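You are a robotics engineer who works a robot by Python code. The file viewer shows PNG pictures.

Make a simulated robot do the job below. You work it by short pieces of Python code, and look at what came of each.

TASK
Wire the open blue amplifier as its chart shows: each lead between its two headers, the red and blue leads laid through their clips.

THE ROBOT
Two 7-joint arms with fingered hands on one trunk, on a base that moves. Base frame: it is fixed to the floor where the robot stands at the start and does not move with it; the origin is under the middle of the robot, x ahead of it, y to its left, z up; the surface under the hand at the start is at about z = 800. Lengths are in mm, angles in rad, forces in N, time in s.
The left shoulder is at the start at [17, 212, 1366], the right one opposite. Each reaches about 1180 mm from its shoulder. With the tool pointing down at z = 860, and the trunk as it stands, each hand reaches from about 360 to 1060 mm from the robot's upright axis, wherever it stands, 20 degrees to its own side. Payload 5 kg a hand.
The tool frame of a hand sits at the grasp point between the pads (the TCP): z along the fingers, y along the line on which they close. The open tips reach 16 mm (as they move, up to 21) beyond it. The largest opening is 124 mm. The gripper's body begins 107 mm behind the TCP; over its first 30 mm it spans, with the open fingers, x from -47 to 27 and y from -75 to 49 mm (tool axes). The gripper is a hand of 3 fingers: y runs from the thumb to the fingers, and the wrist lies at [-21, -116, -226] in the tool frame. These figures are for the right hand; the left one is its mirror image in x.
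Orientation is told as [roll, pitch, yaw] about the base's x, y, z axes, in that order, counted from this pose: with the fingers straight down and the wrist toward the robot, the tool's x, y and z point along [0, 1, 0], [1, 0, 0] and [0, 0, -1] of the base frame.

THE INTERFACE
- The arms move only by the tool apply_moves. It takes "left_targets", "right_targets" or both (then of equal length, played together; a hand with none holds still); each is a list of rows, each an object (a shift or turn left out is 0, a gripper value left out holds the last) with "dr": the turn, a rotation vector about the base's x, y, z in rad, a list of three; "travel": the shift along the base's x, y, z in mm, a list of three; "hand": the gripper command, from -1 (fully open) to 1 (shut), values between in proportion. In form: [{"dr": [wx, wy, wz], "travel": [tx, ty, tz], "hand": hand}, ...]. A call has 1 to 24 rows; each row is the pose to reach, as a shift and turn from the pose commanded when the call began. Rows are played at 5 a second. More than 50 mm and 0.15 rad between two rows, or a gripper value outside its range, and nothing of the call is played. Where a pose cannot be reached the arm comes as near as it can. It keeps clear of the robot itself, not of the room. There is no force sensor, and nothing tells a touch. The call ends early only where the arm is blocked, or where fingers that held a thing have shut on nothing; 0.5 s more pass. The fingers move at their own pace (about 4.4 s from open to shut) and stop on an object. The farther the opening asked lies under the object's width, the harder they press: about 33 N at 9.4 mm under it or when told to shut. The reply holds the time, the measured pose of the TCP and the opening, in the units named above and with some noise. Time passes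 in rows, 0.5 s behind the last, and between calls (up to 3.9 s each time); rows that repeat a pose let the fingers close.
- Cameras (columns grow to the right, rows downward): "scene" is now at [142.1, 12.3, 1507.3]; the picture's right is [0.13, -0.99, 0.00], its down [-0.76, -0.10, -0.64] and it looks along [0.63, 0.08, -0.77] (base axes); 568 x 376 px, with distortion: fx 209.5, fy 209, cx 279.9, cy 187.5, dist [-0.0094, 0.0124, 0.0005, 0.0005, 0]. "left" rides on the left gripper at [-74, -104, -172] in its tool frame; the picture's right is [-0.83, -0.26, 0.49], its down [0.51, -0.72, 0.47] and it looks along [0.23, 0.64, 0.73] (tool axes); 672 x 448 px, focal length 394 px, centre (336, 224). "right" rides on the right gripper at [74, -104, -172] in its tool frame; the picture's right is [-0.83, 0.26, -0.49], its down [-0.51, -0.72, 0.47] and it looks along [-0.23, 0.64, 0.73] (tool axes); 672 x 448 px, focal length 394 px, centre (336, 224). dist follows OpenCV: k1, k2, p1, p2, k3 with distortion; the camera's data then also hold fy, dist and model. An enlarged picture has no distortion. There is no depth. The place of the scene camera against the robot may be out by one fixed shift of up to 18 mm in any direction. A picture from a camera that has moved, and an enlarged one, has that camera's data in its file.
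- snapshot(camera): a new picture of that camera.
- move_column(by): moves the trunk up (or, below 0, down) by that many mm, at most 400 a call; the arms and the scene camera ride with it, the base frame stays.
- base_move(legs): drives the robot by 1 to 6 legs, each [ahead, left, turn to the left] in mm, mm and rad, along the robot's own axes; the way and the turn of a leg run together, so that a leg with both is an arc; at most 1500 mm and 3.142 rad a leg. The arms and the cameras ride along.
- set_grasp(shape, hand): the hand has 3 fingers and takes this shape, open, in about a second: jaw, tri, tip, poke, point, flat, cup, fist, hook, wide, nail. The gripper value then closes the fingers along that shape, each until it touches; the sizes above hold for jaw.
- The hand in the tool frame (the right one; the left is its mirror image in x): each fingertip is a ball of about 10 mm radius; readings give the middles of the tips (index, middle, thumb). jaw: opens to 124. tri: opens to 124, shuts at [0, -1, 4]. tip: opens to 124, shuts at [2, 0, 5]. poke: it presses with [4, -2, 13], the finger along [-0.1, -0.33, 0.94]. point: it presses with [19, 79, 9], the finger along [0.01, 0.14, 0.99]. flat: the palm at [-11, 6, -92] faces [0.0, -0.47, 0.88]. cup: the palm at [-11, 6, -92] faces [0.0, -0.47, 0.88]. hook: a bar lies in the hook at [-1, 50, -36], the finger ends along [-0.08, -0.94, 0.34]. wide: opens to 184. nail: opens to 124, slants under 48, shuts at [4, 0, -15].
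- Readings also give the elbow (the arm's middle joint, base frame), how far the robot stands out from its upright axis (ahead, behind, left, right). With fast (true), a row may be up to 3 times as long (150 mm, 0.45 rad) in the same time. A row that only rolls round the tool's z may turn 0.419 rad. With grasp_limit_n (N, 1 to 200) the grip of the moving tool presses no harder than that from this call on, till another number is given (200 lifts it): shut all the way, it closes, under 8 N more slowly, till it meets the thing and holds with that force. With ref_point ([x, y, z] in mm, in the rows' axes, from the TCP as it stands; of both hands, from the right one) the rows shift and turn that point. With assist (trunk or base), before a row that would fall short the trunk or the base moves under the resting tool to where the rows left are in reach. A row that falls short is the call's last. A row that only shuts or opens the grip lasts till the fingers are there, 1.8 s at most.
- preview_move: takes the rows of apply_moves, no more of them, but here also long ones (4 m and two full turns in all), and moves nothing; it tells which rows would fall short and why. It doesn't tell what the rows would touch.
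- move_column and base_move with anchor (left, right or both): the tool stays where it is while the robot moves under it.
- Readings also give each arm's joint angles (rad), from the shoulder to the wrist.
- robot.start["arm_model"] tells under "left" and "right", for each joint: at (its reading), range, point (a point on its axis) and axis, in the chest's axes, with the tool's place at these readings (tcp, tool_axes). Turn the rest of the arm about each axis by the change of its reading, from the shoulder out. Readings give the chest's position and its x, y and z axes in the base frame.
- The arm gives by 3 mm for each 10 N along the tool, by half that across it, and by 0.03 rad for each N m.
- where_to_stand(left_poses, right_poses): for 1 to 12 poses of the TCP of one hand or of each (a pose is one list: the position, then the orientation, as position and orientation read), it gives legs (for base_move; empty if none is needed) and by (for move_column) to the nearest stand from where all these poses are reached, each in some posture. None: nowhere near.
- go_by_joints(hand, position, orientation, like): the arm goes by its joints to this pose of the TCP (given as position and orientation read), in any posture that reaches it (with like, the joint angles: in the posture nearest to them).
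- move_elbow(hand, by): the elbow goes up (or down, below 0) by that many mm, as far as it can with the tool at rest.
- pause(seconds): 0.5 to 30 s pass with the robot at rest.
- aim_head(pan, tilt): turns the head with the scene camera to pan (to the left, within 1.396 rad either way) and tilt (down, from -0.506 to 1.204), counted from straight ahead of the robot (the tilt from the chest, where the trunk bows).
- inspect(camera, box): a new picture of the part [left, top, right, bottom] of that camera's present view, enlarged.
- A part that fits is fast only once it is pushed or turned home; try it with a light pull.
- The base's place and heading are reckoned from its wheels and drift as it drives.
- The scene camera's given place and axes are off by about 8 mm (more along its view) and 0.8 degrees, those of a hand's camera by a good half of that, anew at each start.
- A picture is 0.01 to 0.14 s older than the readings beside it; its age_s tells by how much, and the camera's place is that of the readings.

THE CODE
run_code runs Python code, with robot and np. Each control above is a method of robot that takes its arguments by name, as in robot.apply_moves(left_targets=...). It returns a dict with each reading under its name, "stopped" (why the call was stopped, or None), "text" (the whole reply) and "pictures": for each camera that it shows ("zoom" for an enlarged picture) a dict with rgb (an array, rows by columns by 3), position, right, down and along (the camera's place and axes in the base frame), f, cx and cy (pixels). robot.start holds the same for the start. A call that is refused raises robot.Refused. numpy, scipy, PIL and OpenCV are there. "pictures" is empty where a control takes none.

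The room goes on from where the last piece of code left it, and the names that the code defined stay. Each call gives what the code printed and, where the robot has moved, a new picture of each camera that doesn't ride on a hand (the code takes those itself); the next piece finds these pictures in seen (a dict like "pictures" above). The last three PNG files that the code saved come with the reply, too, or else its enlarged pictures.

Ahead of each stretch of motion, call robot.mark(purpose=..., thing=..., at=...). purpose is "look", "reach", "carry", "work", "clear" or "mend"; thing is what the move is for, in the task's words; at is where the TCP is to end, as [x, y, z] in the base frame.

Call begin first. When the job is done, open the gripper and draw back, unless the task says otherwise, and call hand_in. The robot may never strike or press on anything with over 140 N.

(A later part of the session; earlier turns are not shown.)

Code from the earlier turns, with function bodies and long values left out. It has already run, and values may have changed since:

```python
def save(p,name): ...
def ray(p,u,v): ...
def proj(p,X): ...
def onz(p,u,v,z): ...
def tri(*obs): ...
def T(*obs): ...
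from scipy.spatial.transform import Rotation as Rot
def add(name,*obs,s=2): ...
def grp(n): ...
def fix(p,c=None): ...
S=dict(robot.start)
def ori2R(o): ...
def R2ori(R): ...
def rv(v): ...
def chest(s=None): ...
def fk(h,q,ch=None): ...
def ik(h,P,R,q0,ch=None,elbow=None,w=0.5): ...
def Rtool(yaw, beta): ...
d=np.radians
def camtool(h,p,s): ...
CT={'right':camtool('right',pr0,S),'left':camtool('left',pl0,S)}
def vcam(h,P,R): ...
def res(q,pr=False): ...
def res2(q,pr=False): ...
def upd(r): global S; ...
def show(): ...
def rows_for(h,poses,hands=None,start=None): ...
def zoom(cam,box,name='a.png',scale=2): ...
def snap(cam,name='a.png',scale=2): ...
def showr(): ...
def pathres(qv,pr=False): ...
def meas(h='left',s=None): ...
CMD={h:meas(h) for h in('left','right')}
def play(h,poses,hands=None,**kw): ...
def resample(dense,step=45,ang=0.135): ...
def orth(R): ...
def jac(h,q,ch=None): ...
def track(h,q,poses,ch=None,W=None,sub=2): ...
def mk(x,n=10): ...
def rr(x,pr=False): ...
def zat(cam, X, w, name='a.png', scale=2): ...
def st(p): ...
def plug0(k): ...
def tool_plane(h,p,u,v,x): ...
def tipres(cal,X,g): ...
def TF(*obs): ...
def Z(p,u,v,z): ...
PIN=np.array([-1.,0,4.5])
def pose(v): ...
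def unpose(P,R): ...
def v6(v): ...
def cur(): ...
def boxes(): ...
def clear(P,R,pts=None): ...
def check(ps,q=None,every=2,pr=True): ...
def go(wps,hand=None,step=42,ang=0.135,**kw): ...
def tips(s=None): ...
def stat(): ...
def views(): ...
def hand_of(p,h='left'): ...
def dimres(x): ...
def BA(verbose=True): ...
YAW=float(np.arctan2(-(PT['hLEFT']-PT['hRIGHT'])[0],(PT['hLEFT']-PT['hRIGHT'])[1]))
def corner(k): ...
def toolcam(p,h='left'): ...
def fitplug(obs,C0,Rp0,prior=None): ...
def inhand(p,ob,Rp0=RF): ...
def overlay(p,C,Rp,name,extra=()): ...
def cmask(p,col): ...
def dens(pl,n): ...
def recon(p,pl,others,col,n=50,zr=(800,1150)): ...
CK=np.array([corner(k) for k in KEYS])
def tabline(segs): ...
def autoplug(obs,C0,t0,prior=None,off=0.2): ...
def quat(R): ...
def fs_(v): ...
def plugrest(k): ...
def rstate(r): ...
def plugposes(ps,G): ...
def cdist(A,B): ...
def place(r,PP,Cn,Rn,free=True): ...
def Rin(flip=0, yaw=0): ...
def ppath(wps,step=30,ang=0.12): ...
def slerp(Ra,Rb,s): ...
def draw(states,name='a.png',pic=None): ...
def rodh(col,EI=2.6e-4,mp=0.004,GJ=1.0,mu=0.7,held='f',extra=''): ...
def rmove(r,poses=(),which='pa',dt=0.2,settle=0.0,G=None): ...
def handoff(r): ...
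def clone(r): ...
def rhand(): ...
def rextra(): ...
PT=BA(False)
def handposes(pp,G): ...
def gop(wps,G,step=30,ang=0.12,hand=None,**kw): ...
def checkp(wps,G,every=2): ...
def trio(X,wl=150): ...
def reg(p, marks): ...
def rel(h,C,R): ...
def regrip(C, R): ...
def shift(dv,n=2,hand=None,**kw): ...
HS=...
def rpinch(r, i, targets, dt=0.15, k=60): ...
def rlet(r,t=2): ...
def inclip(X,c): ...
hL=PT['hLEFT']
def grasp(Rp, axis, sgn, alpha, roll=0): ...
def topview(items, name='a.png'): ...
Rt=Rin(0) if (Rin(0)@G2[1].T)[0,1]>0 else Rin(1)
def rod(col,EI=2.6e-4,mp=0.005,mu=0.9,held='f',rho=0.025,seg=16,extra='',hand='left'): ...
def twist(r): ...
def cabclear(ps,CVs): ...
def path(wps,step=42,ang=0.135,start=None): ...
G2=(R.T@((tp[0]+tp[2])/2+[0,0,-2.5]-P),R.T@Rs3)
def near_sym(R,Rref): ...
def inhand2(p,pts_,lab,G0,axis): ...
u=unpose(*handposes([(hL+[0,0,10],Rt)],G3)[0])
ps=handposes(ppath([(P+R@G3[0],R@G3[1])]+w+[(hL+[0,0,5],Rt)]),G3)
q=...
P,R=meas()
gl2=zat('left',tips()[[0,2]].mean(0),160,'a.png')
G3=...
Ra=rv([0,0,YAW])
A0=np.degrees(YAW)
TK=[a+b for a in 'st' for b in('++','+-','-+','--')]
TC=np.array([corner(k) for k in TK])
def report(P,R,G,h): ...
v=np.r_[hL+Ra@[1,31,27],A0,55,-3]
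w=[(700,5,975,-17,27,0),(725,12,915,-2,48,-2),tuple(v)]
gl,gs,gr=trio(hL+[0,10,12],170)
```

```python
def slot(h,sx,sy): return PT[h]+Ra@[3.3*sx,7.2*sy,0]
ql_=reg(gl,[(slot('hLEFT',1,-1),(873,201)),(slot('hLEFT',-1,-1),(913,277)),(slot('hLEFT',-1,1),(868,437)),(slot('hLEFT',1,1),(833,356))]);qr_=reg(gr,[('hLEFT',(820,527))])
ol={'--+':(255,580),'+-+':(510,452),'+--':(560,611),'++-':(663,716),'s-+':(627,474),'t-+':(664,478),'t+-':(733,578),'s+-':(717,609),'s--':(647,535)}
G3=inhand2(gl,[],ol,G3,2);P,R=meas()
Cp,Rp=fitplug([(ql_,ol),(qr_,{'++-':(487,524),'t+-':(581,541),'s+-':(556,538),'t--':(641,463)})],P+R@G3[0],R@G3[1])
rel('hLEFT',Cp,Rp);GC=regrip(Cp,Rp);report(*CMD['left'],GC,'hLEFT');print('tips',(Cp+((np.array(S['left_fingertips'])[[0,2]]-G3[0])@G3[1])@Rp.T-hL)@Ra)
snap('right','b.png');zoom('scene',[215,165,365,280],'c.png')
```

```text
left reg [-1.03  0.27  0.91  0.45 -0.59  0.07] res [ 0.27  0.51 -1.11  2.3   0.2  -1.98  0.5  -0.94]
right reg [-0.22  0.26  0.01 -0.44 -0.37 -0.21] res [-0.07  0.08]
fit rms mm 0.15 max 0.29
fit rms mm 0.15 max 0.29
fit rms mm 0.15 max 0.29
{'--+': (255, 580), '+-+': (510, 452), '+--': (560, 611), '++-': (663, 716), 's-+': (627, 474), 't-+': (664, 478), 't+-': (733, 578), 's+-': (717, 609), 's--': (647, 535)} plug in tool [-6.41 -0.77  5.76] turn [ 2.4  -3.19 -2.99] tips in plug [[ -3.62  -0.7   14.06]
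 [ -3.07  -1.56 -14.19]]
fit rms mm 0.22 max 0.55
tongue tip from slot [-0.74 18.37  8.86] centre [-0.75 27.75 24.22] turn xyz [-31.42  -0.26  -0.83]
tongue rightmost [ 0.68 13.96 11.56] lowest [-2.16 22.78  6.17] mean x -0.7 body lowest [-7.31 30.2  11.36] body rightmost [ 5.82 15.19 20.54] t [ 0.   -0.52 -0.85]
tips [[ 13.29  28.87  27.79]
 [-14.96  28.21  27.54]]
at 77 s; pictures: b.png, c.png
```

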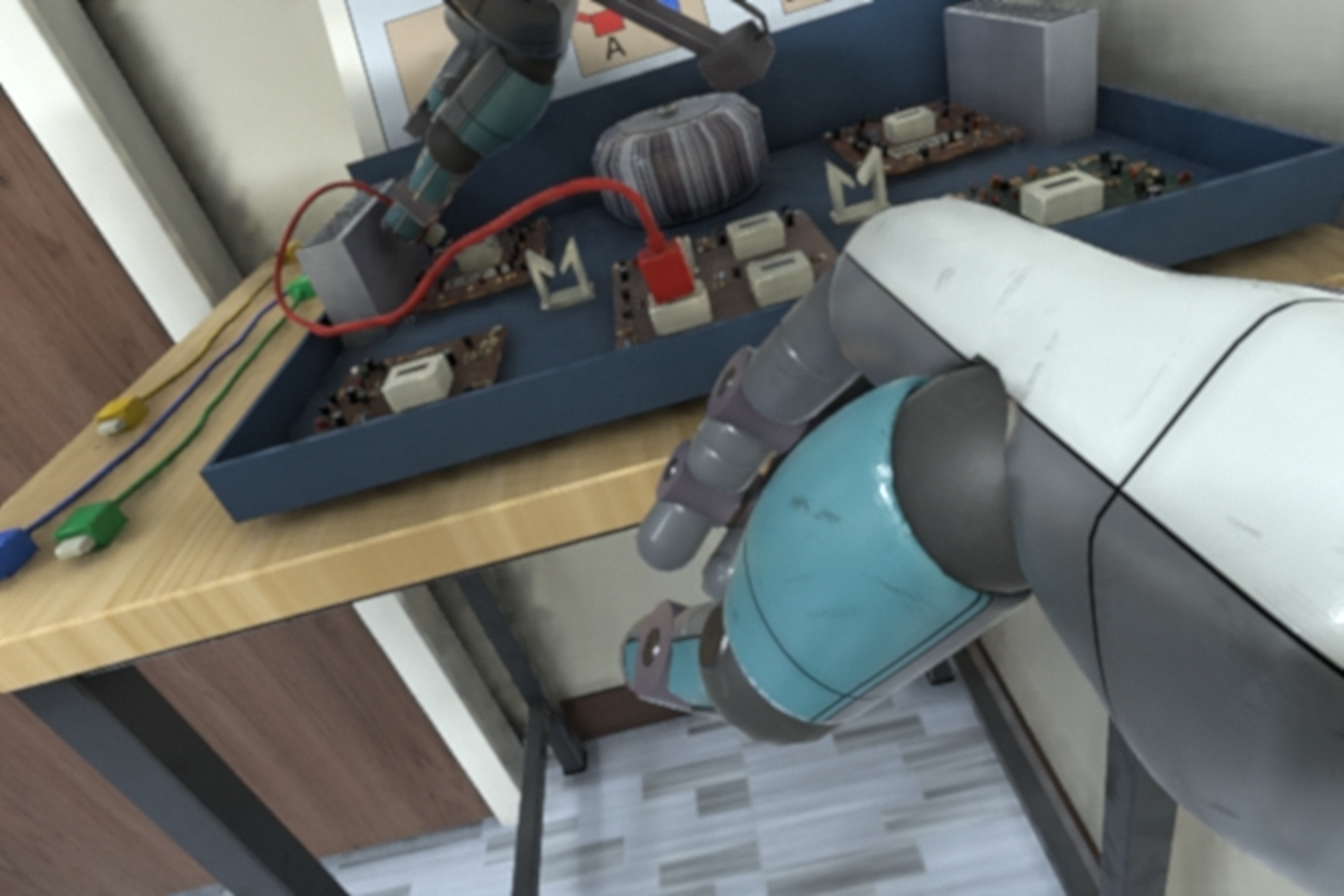

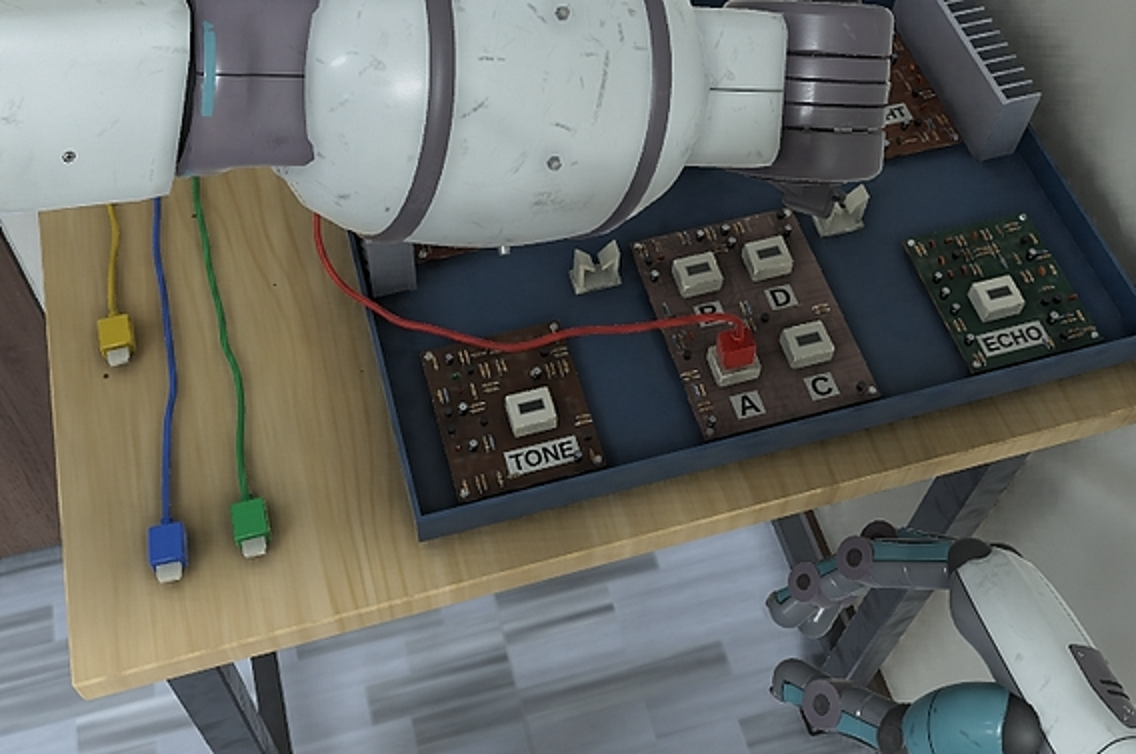

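```python
views()
print(stat())
print(cur())
print(PT['hLEFT'])
trio(PT['hLEFT']+np.array([0,15,10]),110)
import inspect as _i
```

```text
t 70.6 None cmd [732.57  16.81 856.55   1.72  55.    -3.  ] meas [732.46  16.51 859.1    1.42  54.91  -2.99] w 8.9 tips [[-2.8, 13.3, 5.3], [13.7, -2.0, -70.8], [-3.5, -14.9, 3.5]] q [1.346, -0.054, -1.885, 1.346, 0.408, -2.009, 1.136] elb [554.0, 252.7, 1169.4]
None
[732.57  16.81 856.55   1.72  55.    -3.  ]
[732.5  -14.2  829.55]
at 83 s; pictures: a.png, b.png, c.png
```

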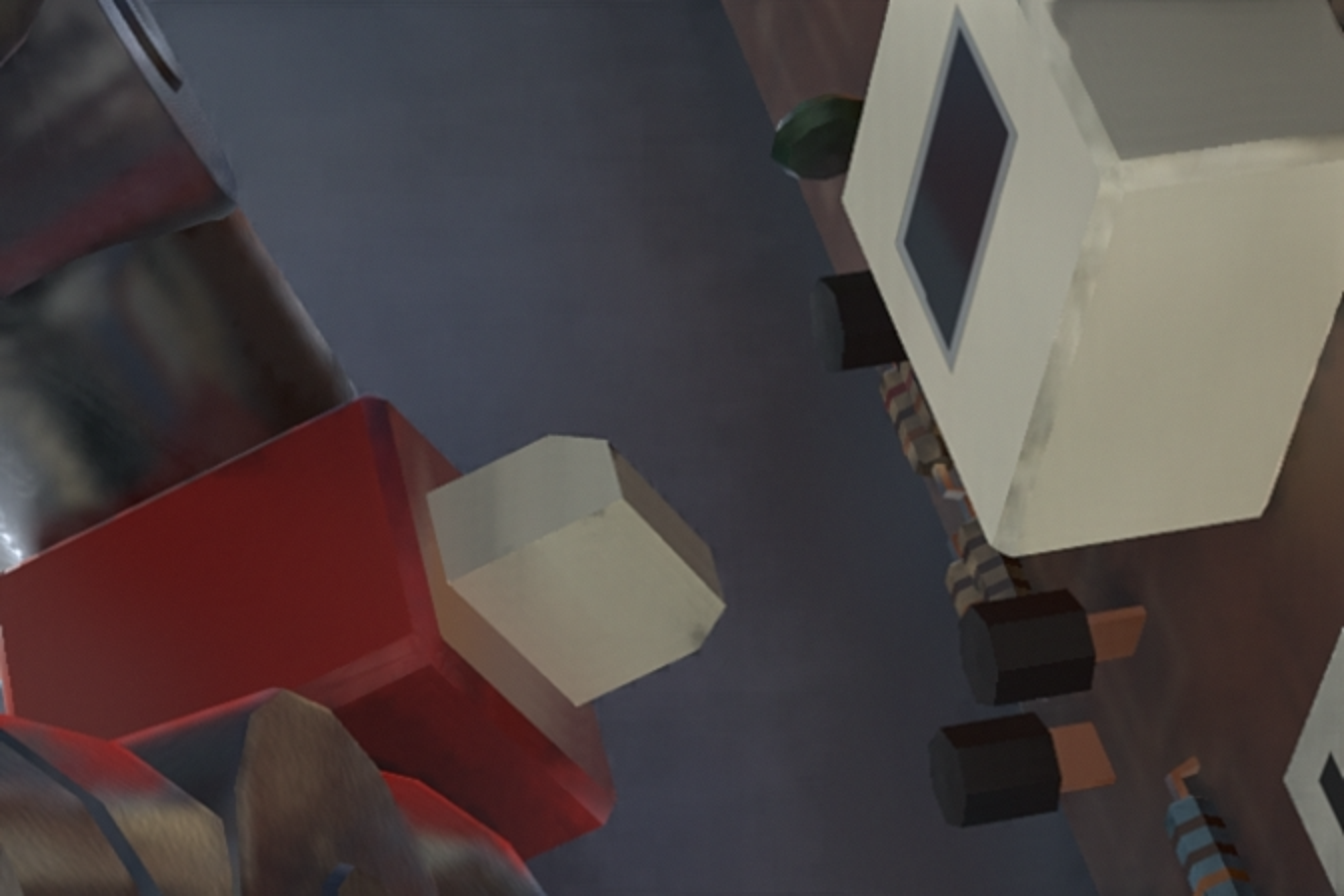

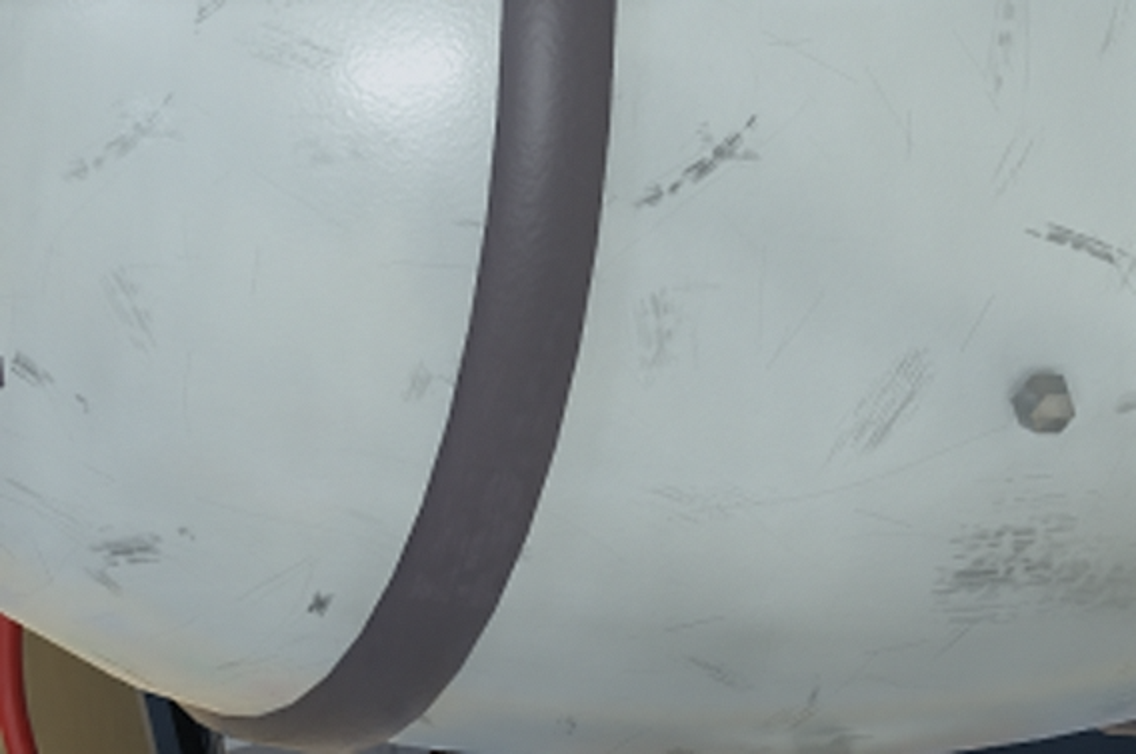

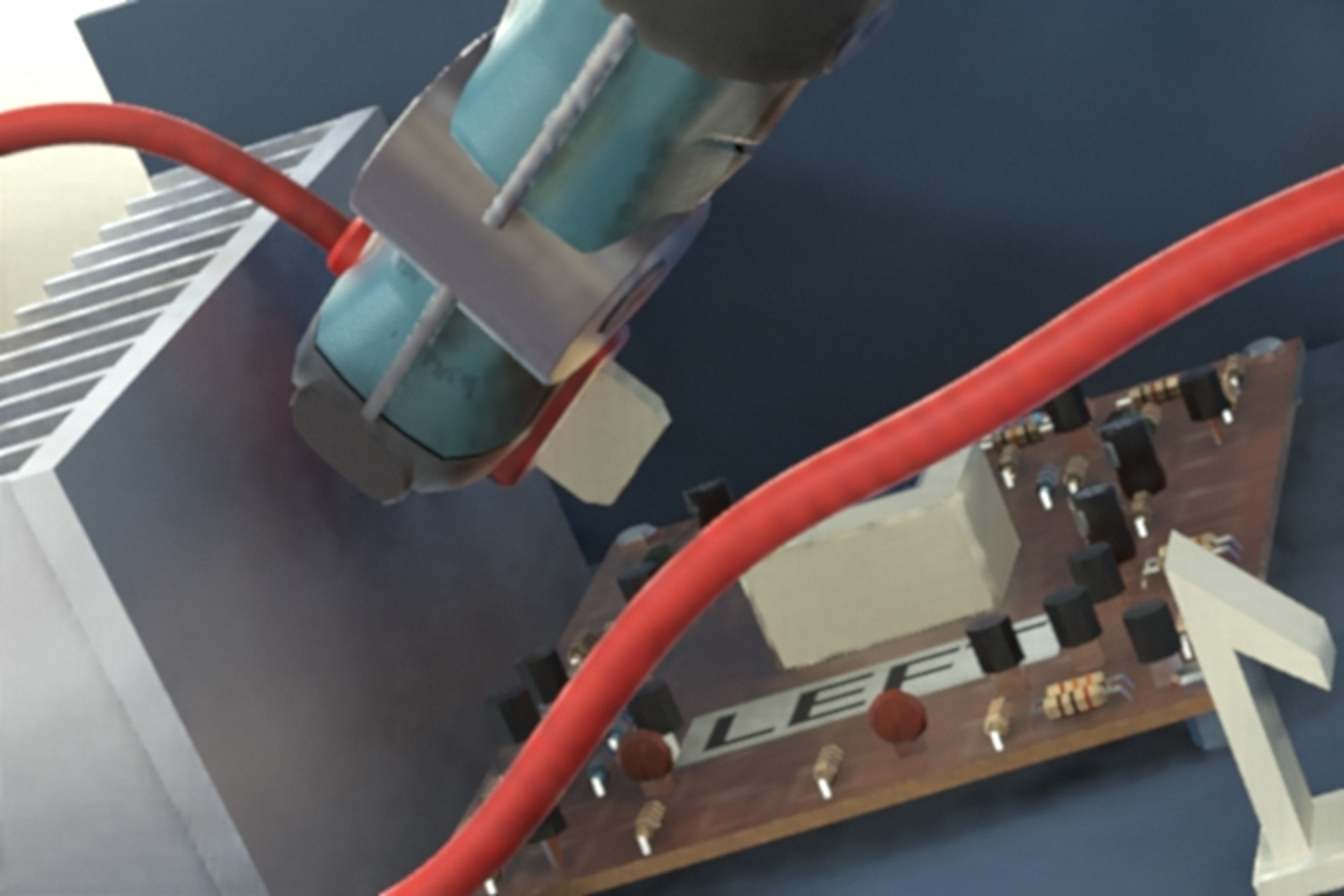

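```python
snap('left','a.png');snap('scene','b.png');snap('right','c.png')
P,R=CMD['left'];report(P,R,GC,'hLEFT')
print(GC, PIN)
```

```text
tongue rightmost [ 0.68 13.96 11.56] lowest [-2.16 22.78  6.17] mean x -0.7 body lowest [-7.31 30.2  11.36] body rightmost [ 5.82 15.19 20.54] t [ 0.   -0.52 -0.85]
(array([-5.14, -1.69,  3.34]), array([[-1.  ,  0.06, -0.  ],
       [-0.  , -0.04,  1.  ],
       [ 0.06,  1.  ,  0.04]])) [-1.   0.   4.5]
at 88 s; pictures: a.png, b.png, c.png
```

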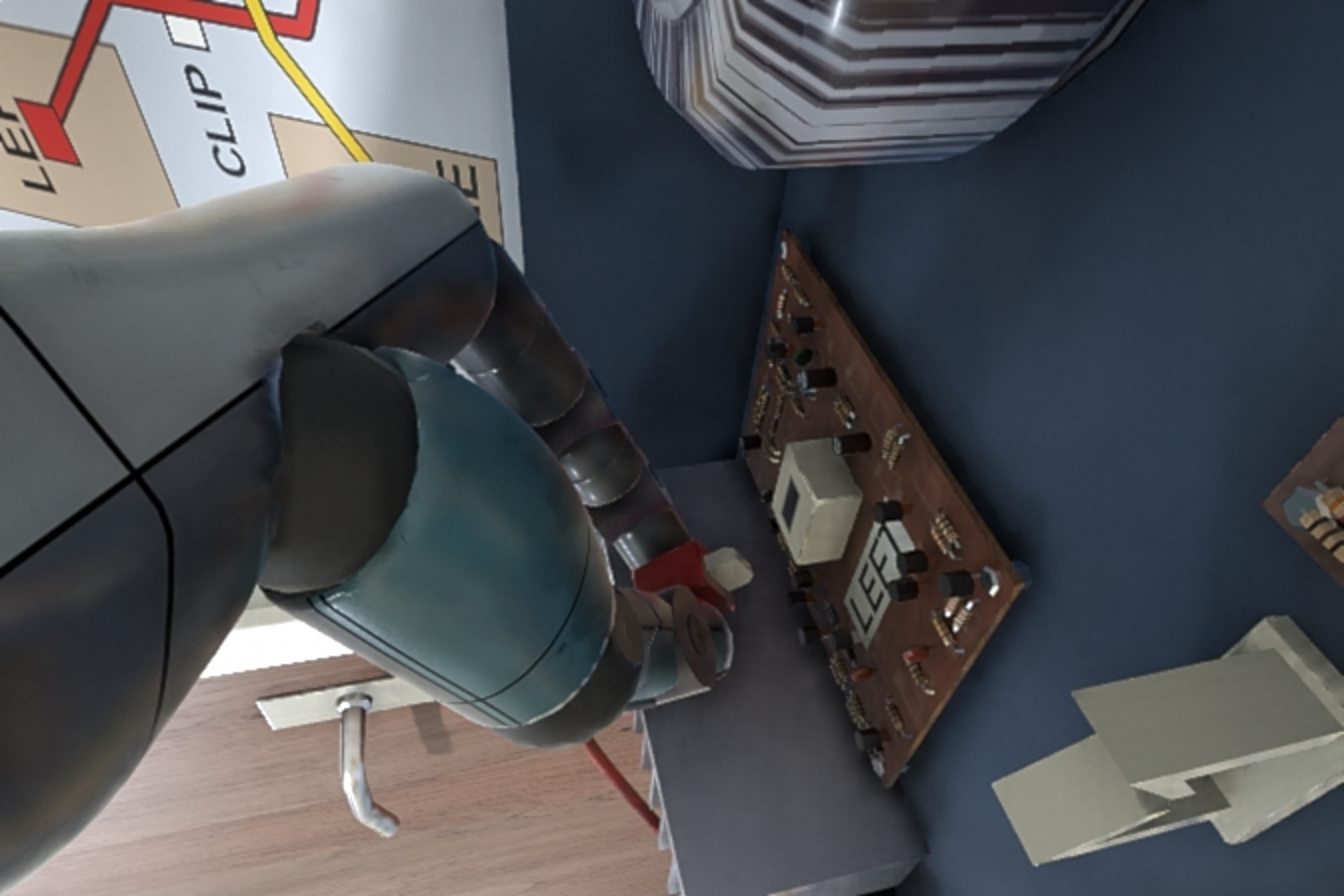

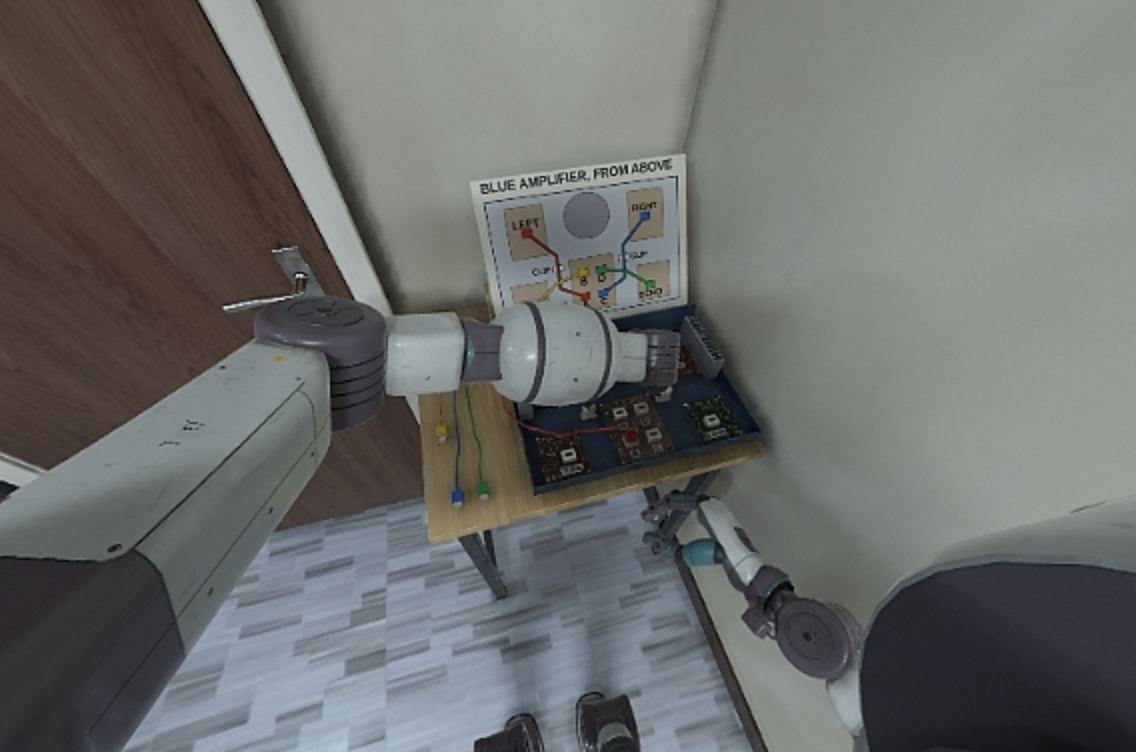

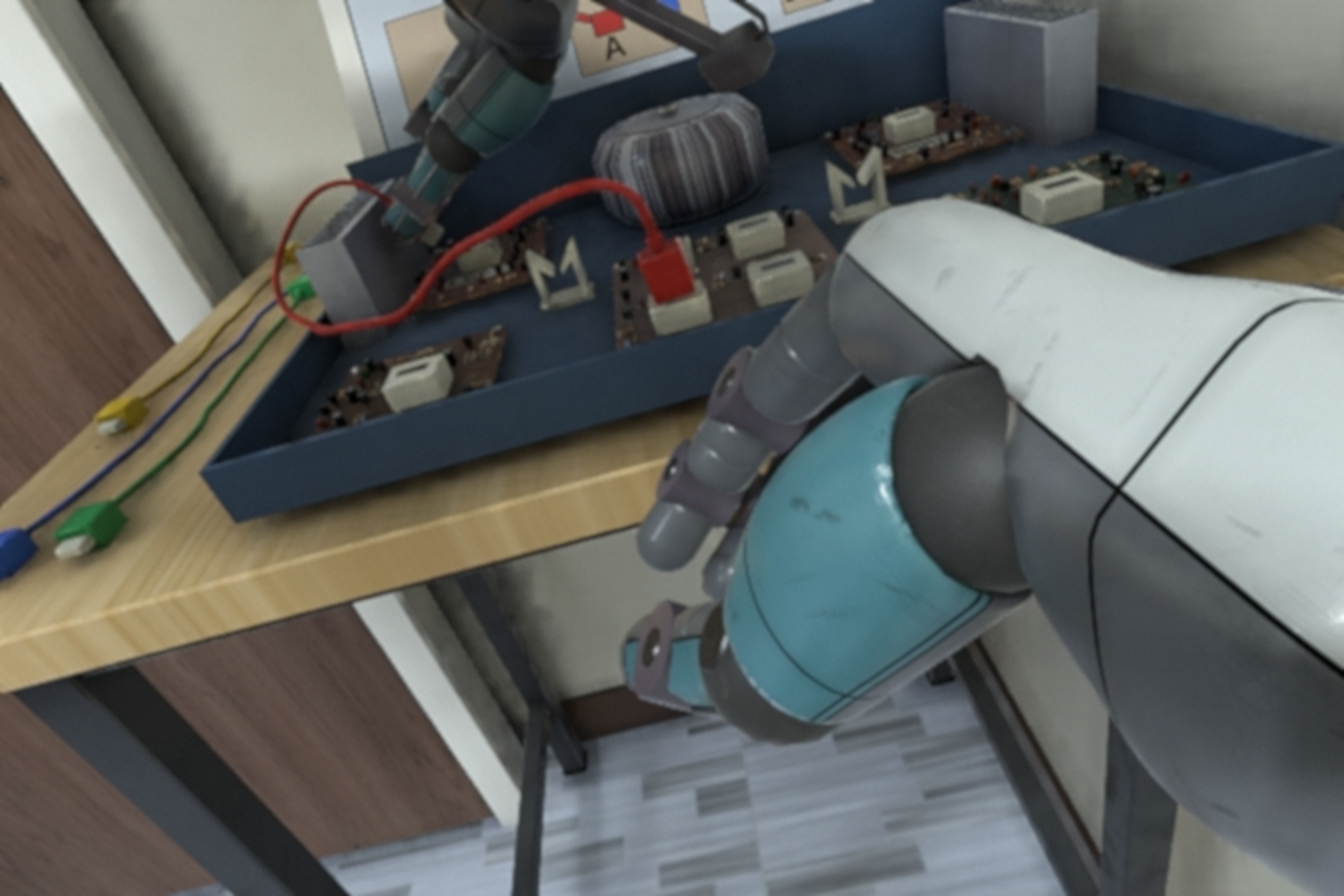

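```python
c0=cur().copy()
def off(c,dx,dy,dz,lean=None):
    v=c.copy();v[:3]+=Ra@np.array([dx,dy,dz],float)
    if lean is not None: v[4]=lean
    return v
wp=[off(c0,0,0,-8),off(c0,0,0,-14),off(c0,0,-1,-15.7),off(c0,0,-4.5,-15.3),off(c0,0,-8.5,-14.2),off(c0,0,-12,-13)]
ps=[pose(w) for w in wp];check(ps,every=1)
robot.mark(purpose='mend',thing='red lead plug',at=list(ps[-1][0]))
r=play('left',ps,[None]*len(ps));stat()
views()
pl,psn,pr=trio(PT['hLEFT']+np.array([0,10,5]),110)
```

```text
0 [733  17 849   2  55  -3] [ 1.33 -0.06 -1.89  1.32  0.4  -1.99  1.14] [ 551  248 1164] err 0.0 [(4, 'sinkL', 5), (28, 'floor', 5)]
1 [733  17 843   2  55  -3] [ 1.33 -0.07 -1.89  1.3   0.4  -1.99  1.14] [ 550  247 1161] err 0.0 [(4, 'sinkL', 5), (22, 'floor', 5)]
2 [733  16 841   2  55  -3] [ 1.32 -0.07 -1.9   1.3   0.4  -1.98  1.14] [ 549  245 1160] err 0.0 [(5, 'sinkL', 5), (20, 'floor', 5)]
3 [733  12 841   2  55  -3] [ 1.32 -0.08 -1.89  1.29  0.4  -1.98  1.14] [ 548  242 1160] err 0.0 [(9, 'sinkL', 5), (20, 'floor', 5)]
4 [733   8 842   2  55  -3] [ 1.32 -0.08 -1.89  1.28  0.4  -1.98  1.14] [ 548  238 1160] err 0.0 [(13, 'sinkL', 5), (21, 'floor', 5)]
5 [733   5 844   2  55  -3] [ 1.32 -0.09 -1.89  1.28  0.4  -1.98  1.13] [ 548  235 1161] err 0.0 [(16, 'sinkL', 5), (23, 'floor', 5)]
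t 90.2 None cmd [732.93   4.82 843.55   1.72  55.    -3.  ] meas [733.65   7.11 845.6    1.73  54.96  -3.09] w 8.9 tips [[-2.8, 13.3, 5.3], [13.7, -2.0, -70.8], [-2.6, -16.3, 3.9]] q [1.272, -0.07, -1.817, 1.29, 0.3, -2.011, 1.073] elb [540.0, 242.3, 1140.8]
at 90 s; pictures: scene, a.png, b.png, c.png
```

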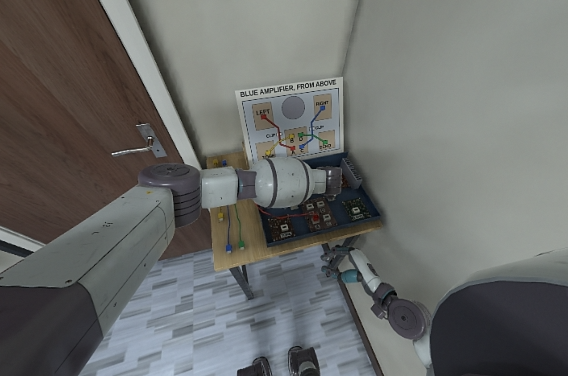

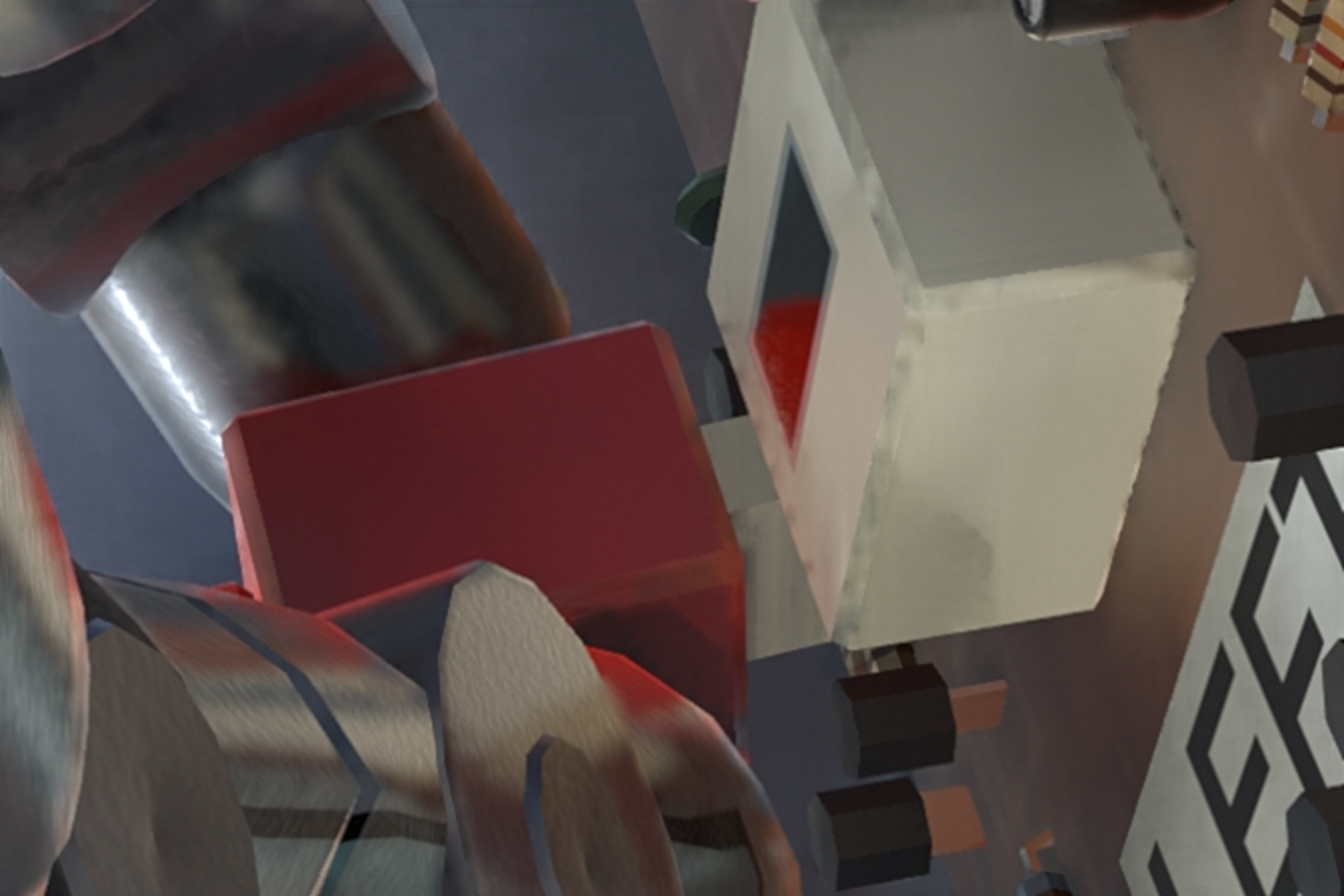

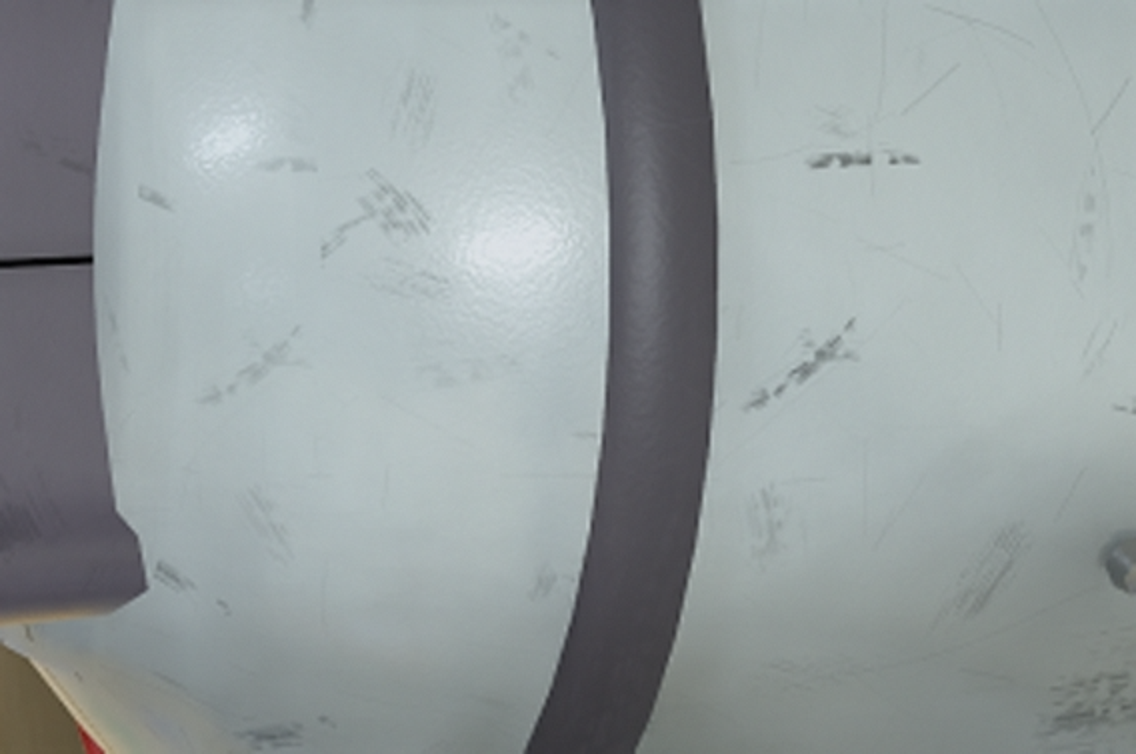

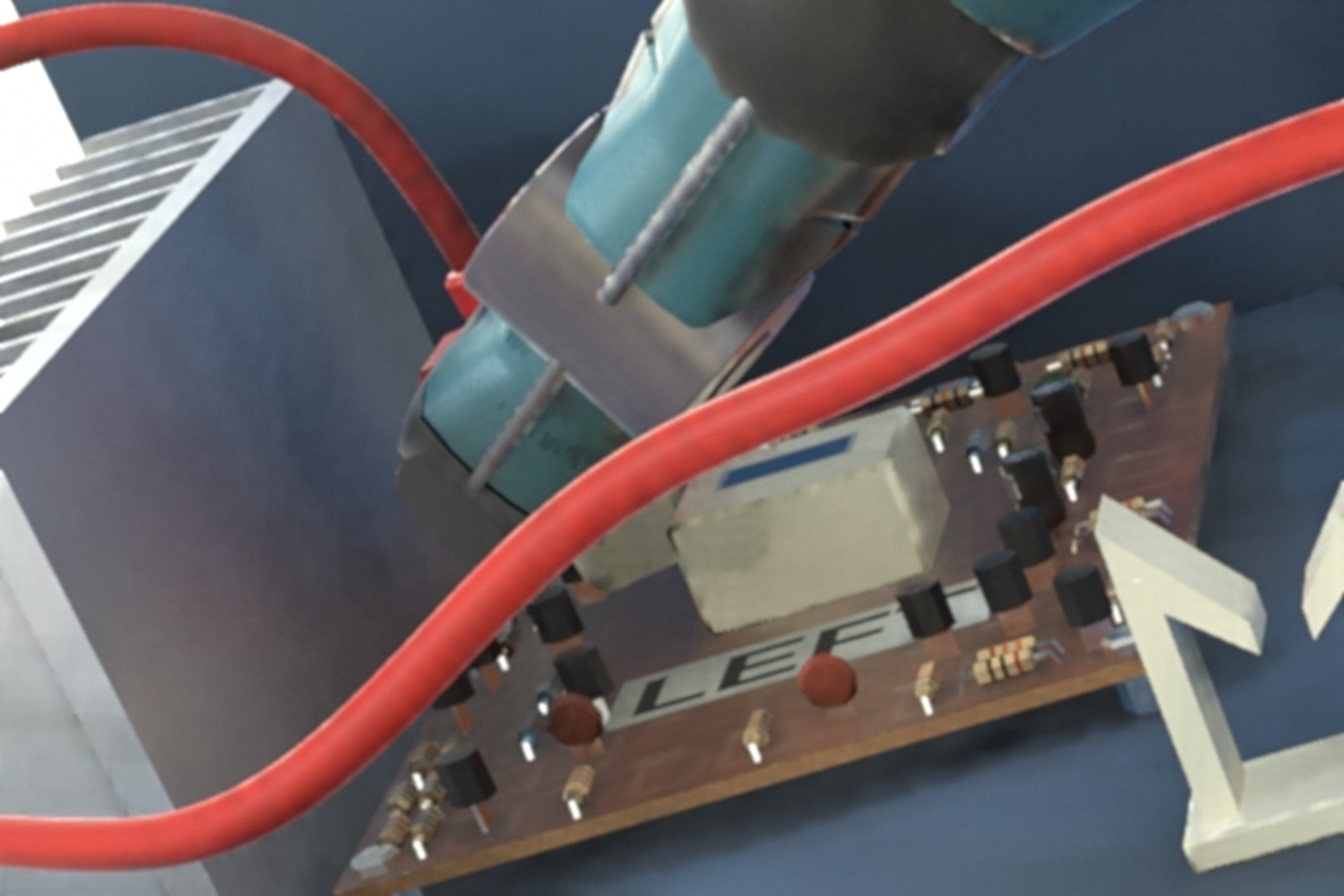

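```python
for sx in(-1,1):
  for sy in(-1,1): print(sx,sy,2*proj(fix(pl),slot('hLEFT',sx,sy)),2*proj(fix(pr),slot('hLEFT',sx,sy)))
```

```text
-1 -1 [803.06 239.65] [844.89 457.06]
-1 1 [760.83 451.69] [710.87 496.81]
1 -1 [757.52 116.2 ] [852.63 437.27]
1 1 [718.43 329.77] [720.13 476.6 ]
at 90 s; pictures: none, as the robot has not moved
```

```python
_corner0=corner
def corner(k):
    sg={'+':1,'-':-1,'0':0}
    if k[0]=='r': return np.array([10,6*sg[k[1]],2.3*sg[k[2]]])
    return _corner0(k)
H='hLEFT'
ql=reg(pl,[(slot(H,1,-1),(789,124)),(slot(H,-1,-1),(836,250)),(slot(H,-1,1),(793,463)),(slot(H,1,1),(751,343))])
qr=reg(pr,[(PT[H],(787,461))])
P,R=CMD['left'];C0=P+R@GC[0]
tp=tips();mid=(tp[0]+tp[2])/2
Cp,Rp=fitplug([(ql,{'+-+':(655,326),'+--':(733,560),'--+':(230,420),'++-':(746,752)}),(qr,{'t+-':(604,594),'t--':(688,562)})],C0,Rt,lambda C,R:[((mid-C)@R)[2]/1.5])
rel(H,Cp,Rp);print('tips in plug',(tp[[0,2]]-Cp)@Rp)
overlay(ql,Cp,Rp,'a.png');overlay(qr,Cp,Rp,'b.png')
```

```text
left reg [-1.1  -0.25  0.54  0.68 -1.02  0.32] res [ 0.51  1.21  0.19  0.2  -0.16 -0.16 -0.73 -1.37]
right reg [-0.26  0.3   0.01 -0.51 -0.43 -0.24] res [-0.08  0.1 ]
fit rms mm 0.29 max 0.69
tongue tip from slot [ 2.1  18.5  -7.18] centre [ 2.03 21.39 10.59] turn xyz [-9.22 -0.55 -3.81]
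tips in plug [[ -3.66  -0.82  13.18]
 [ -3.88  -2.55 -16.4 ]]
at 90 s; pictures: a.png, b.png
```

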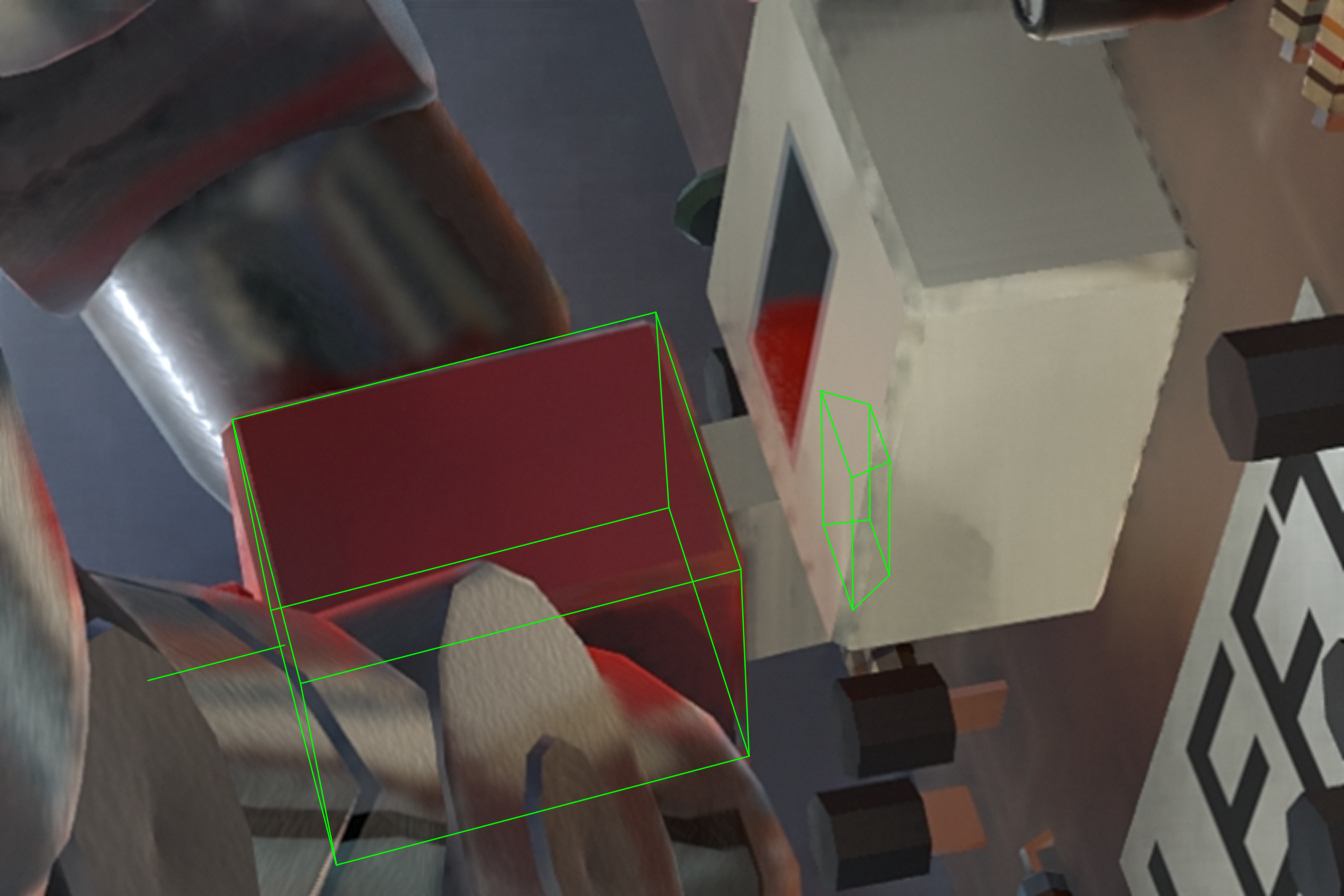

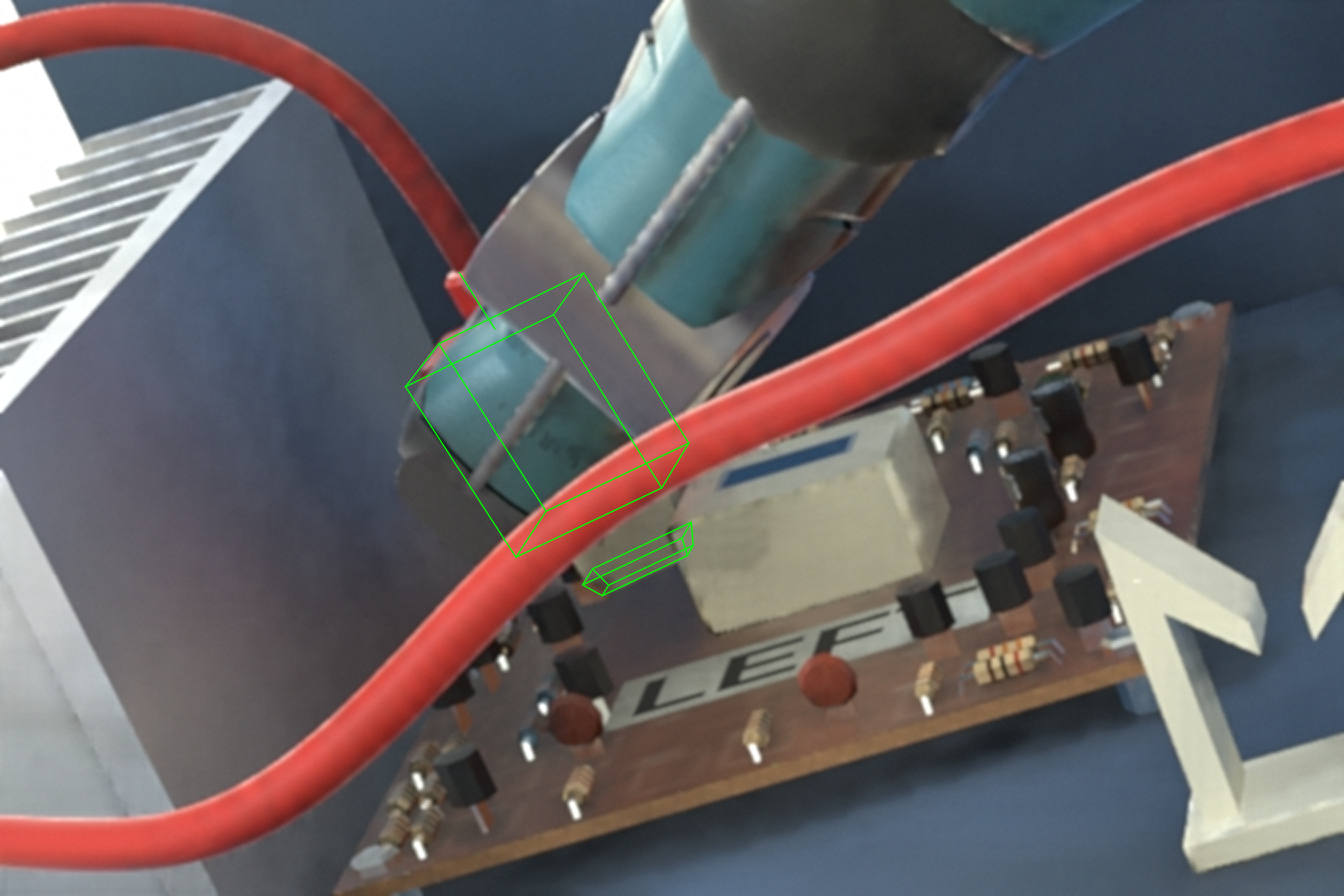

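```python
shift(Ra@[0,-3.5,0.3],2)
views()
pl=zat('left',PT[H]+np.array([0,10,5]),110,'a.png');pr=zat('right',PT[H]+np.array([0,10,5]),112,'c.png')
```

```text
t 91.0 None cmd [733.04   1.32 843.85   1.72  55.    -3.  ] meas [733.26   4.01 845.     1.76  55.02  -3.2 ] w 7.1 tips [[-2.8, 13.3, 5.3], [13.7, -2.0, -70.8], [-2.0, -15.8, 4.1]] q [1.271, -0.077, -1.817, 1.279, 0.3, -2.009, 1.072] elb [539.7, 243.2, 1139.8]
at 91 s; pictures: scene, r.png, a.png, c.png
```

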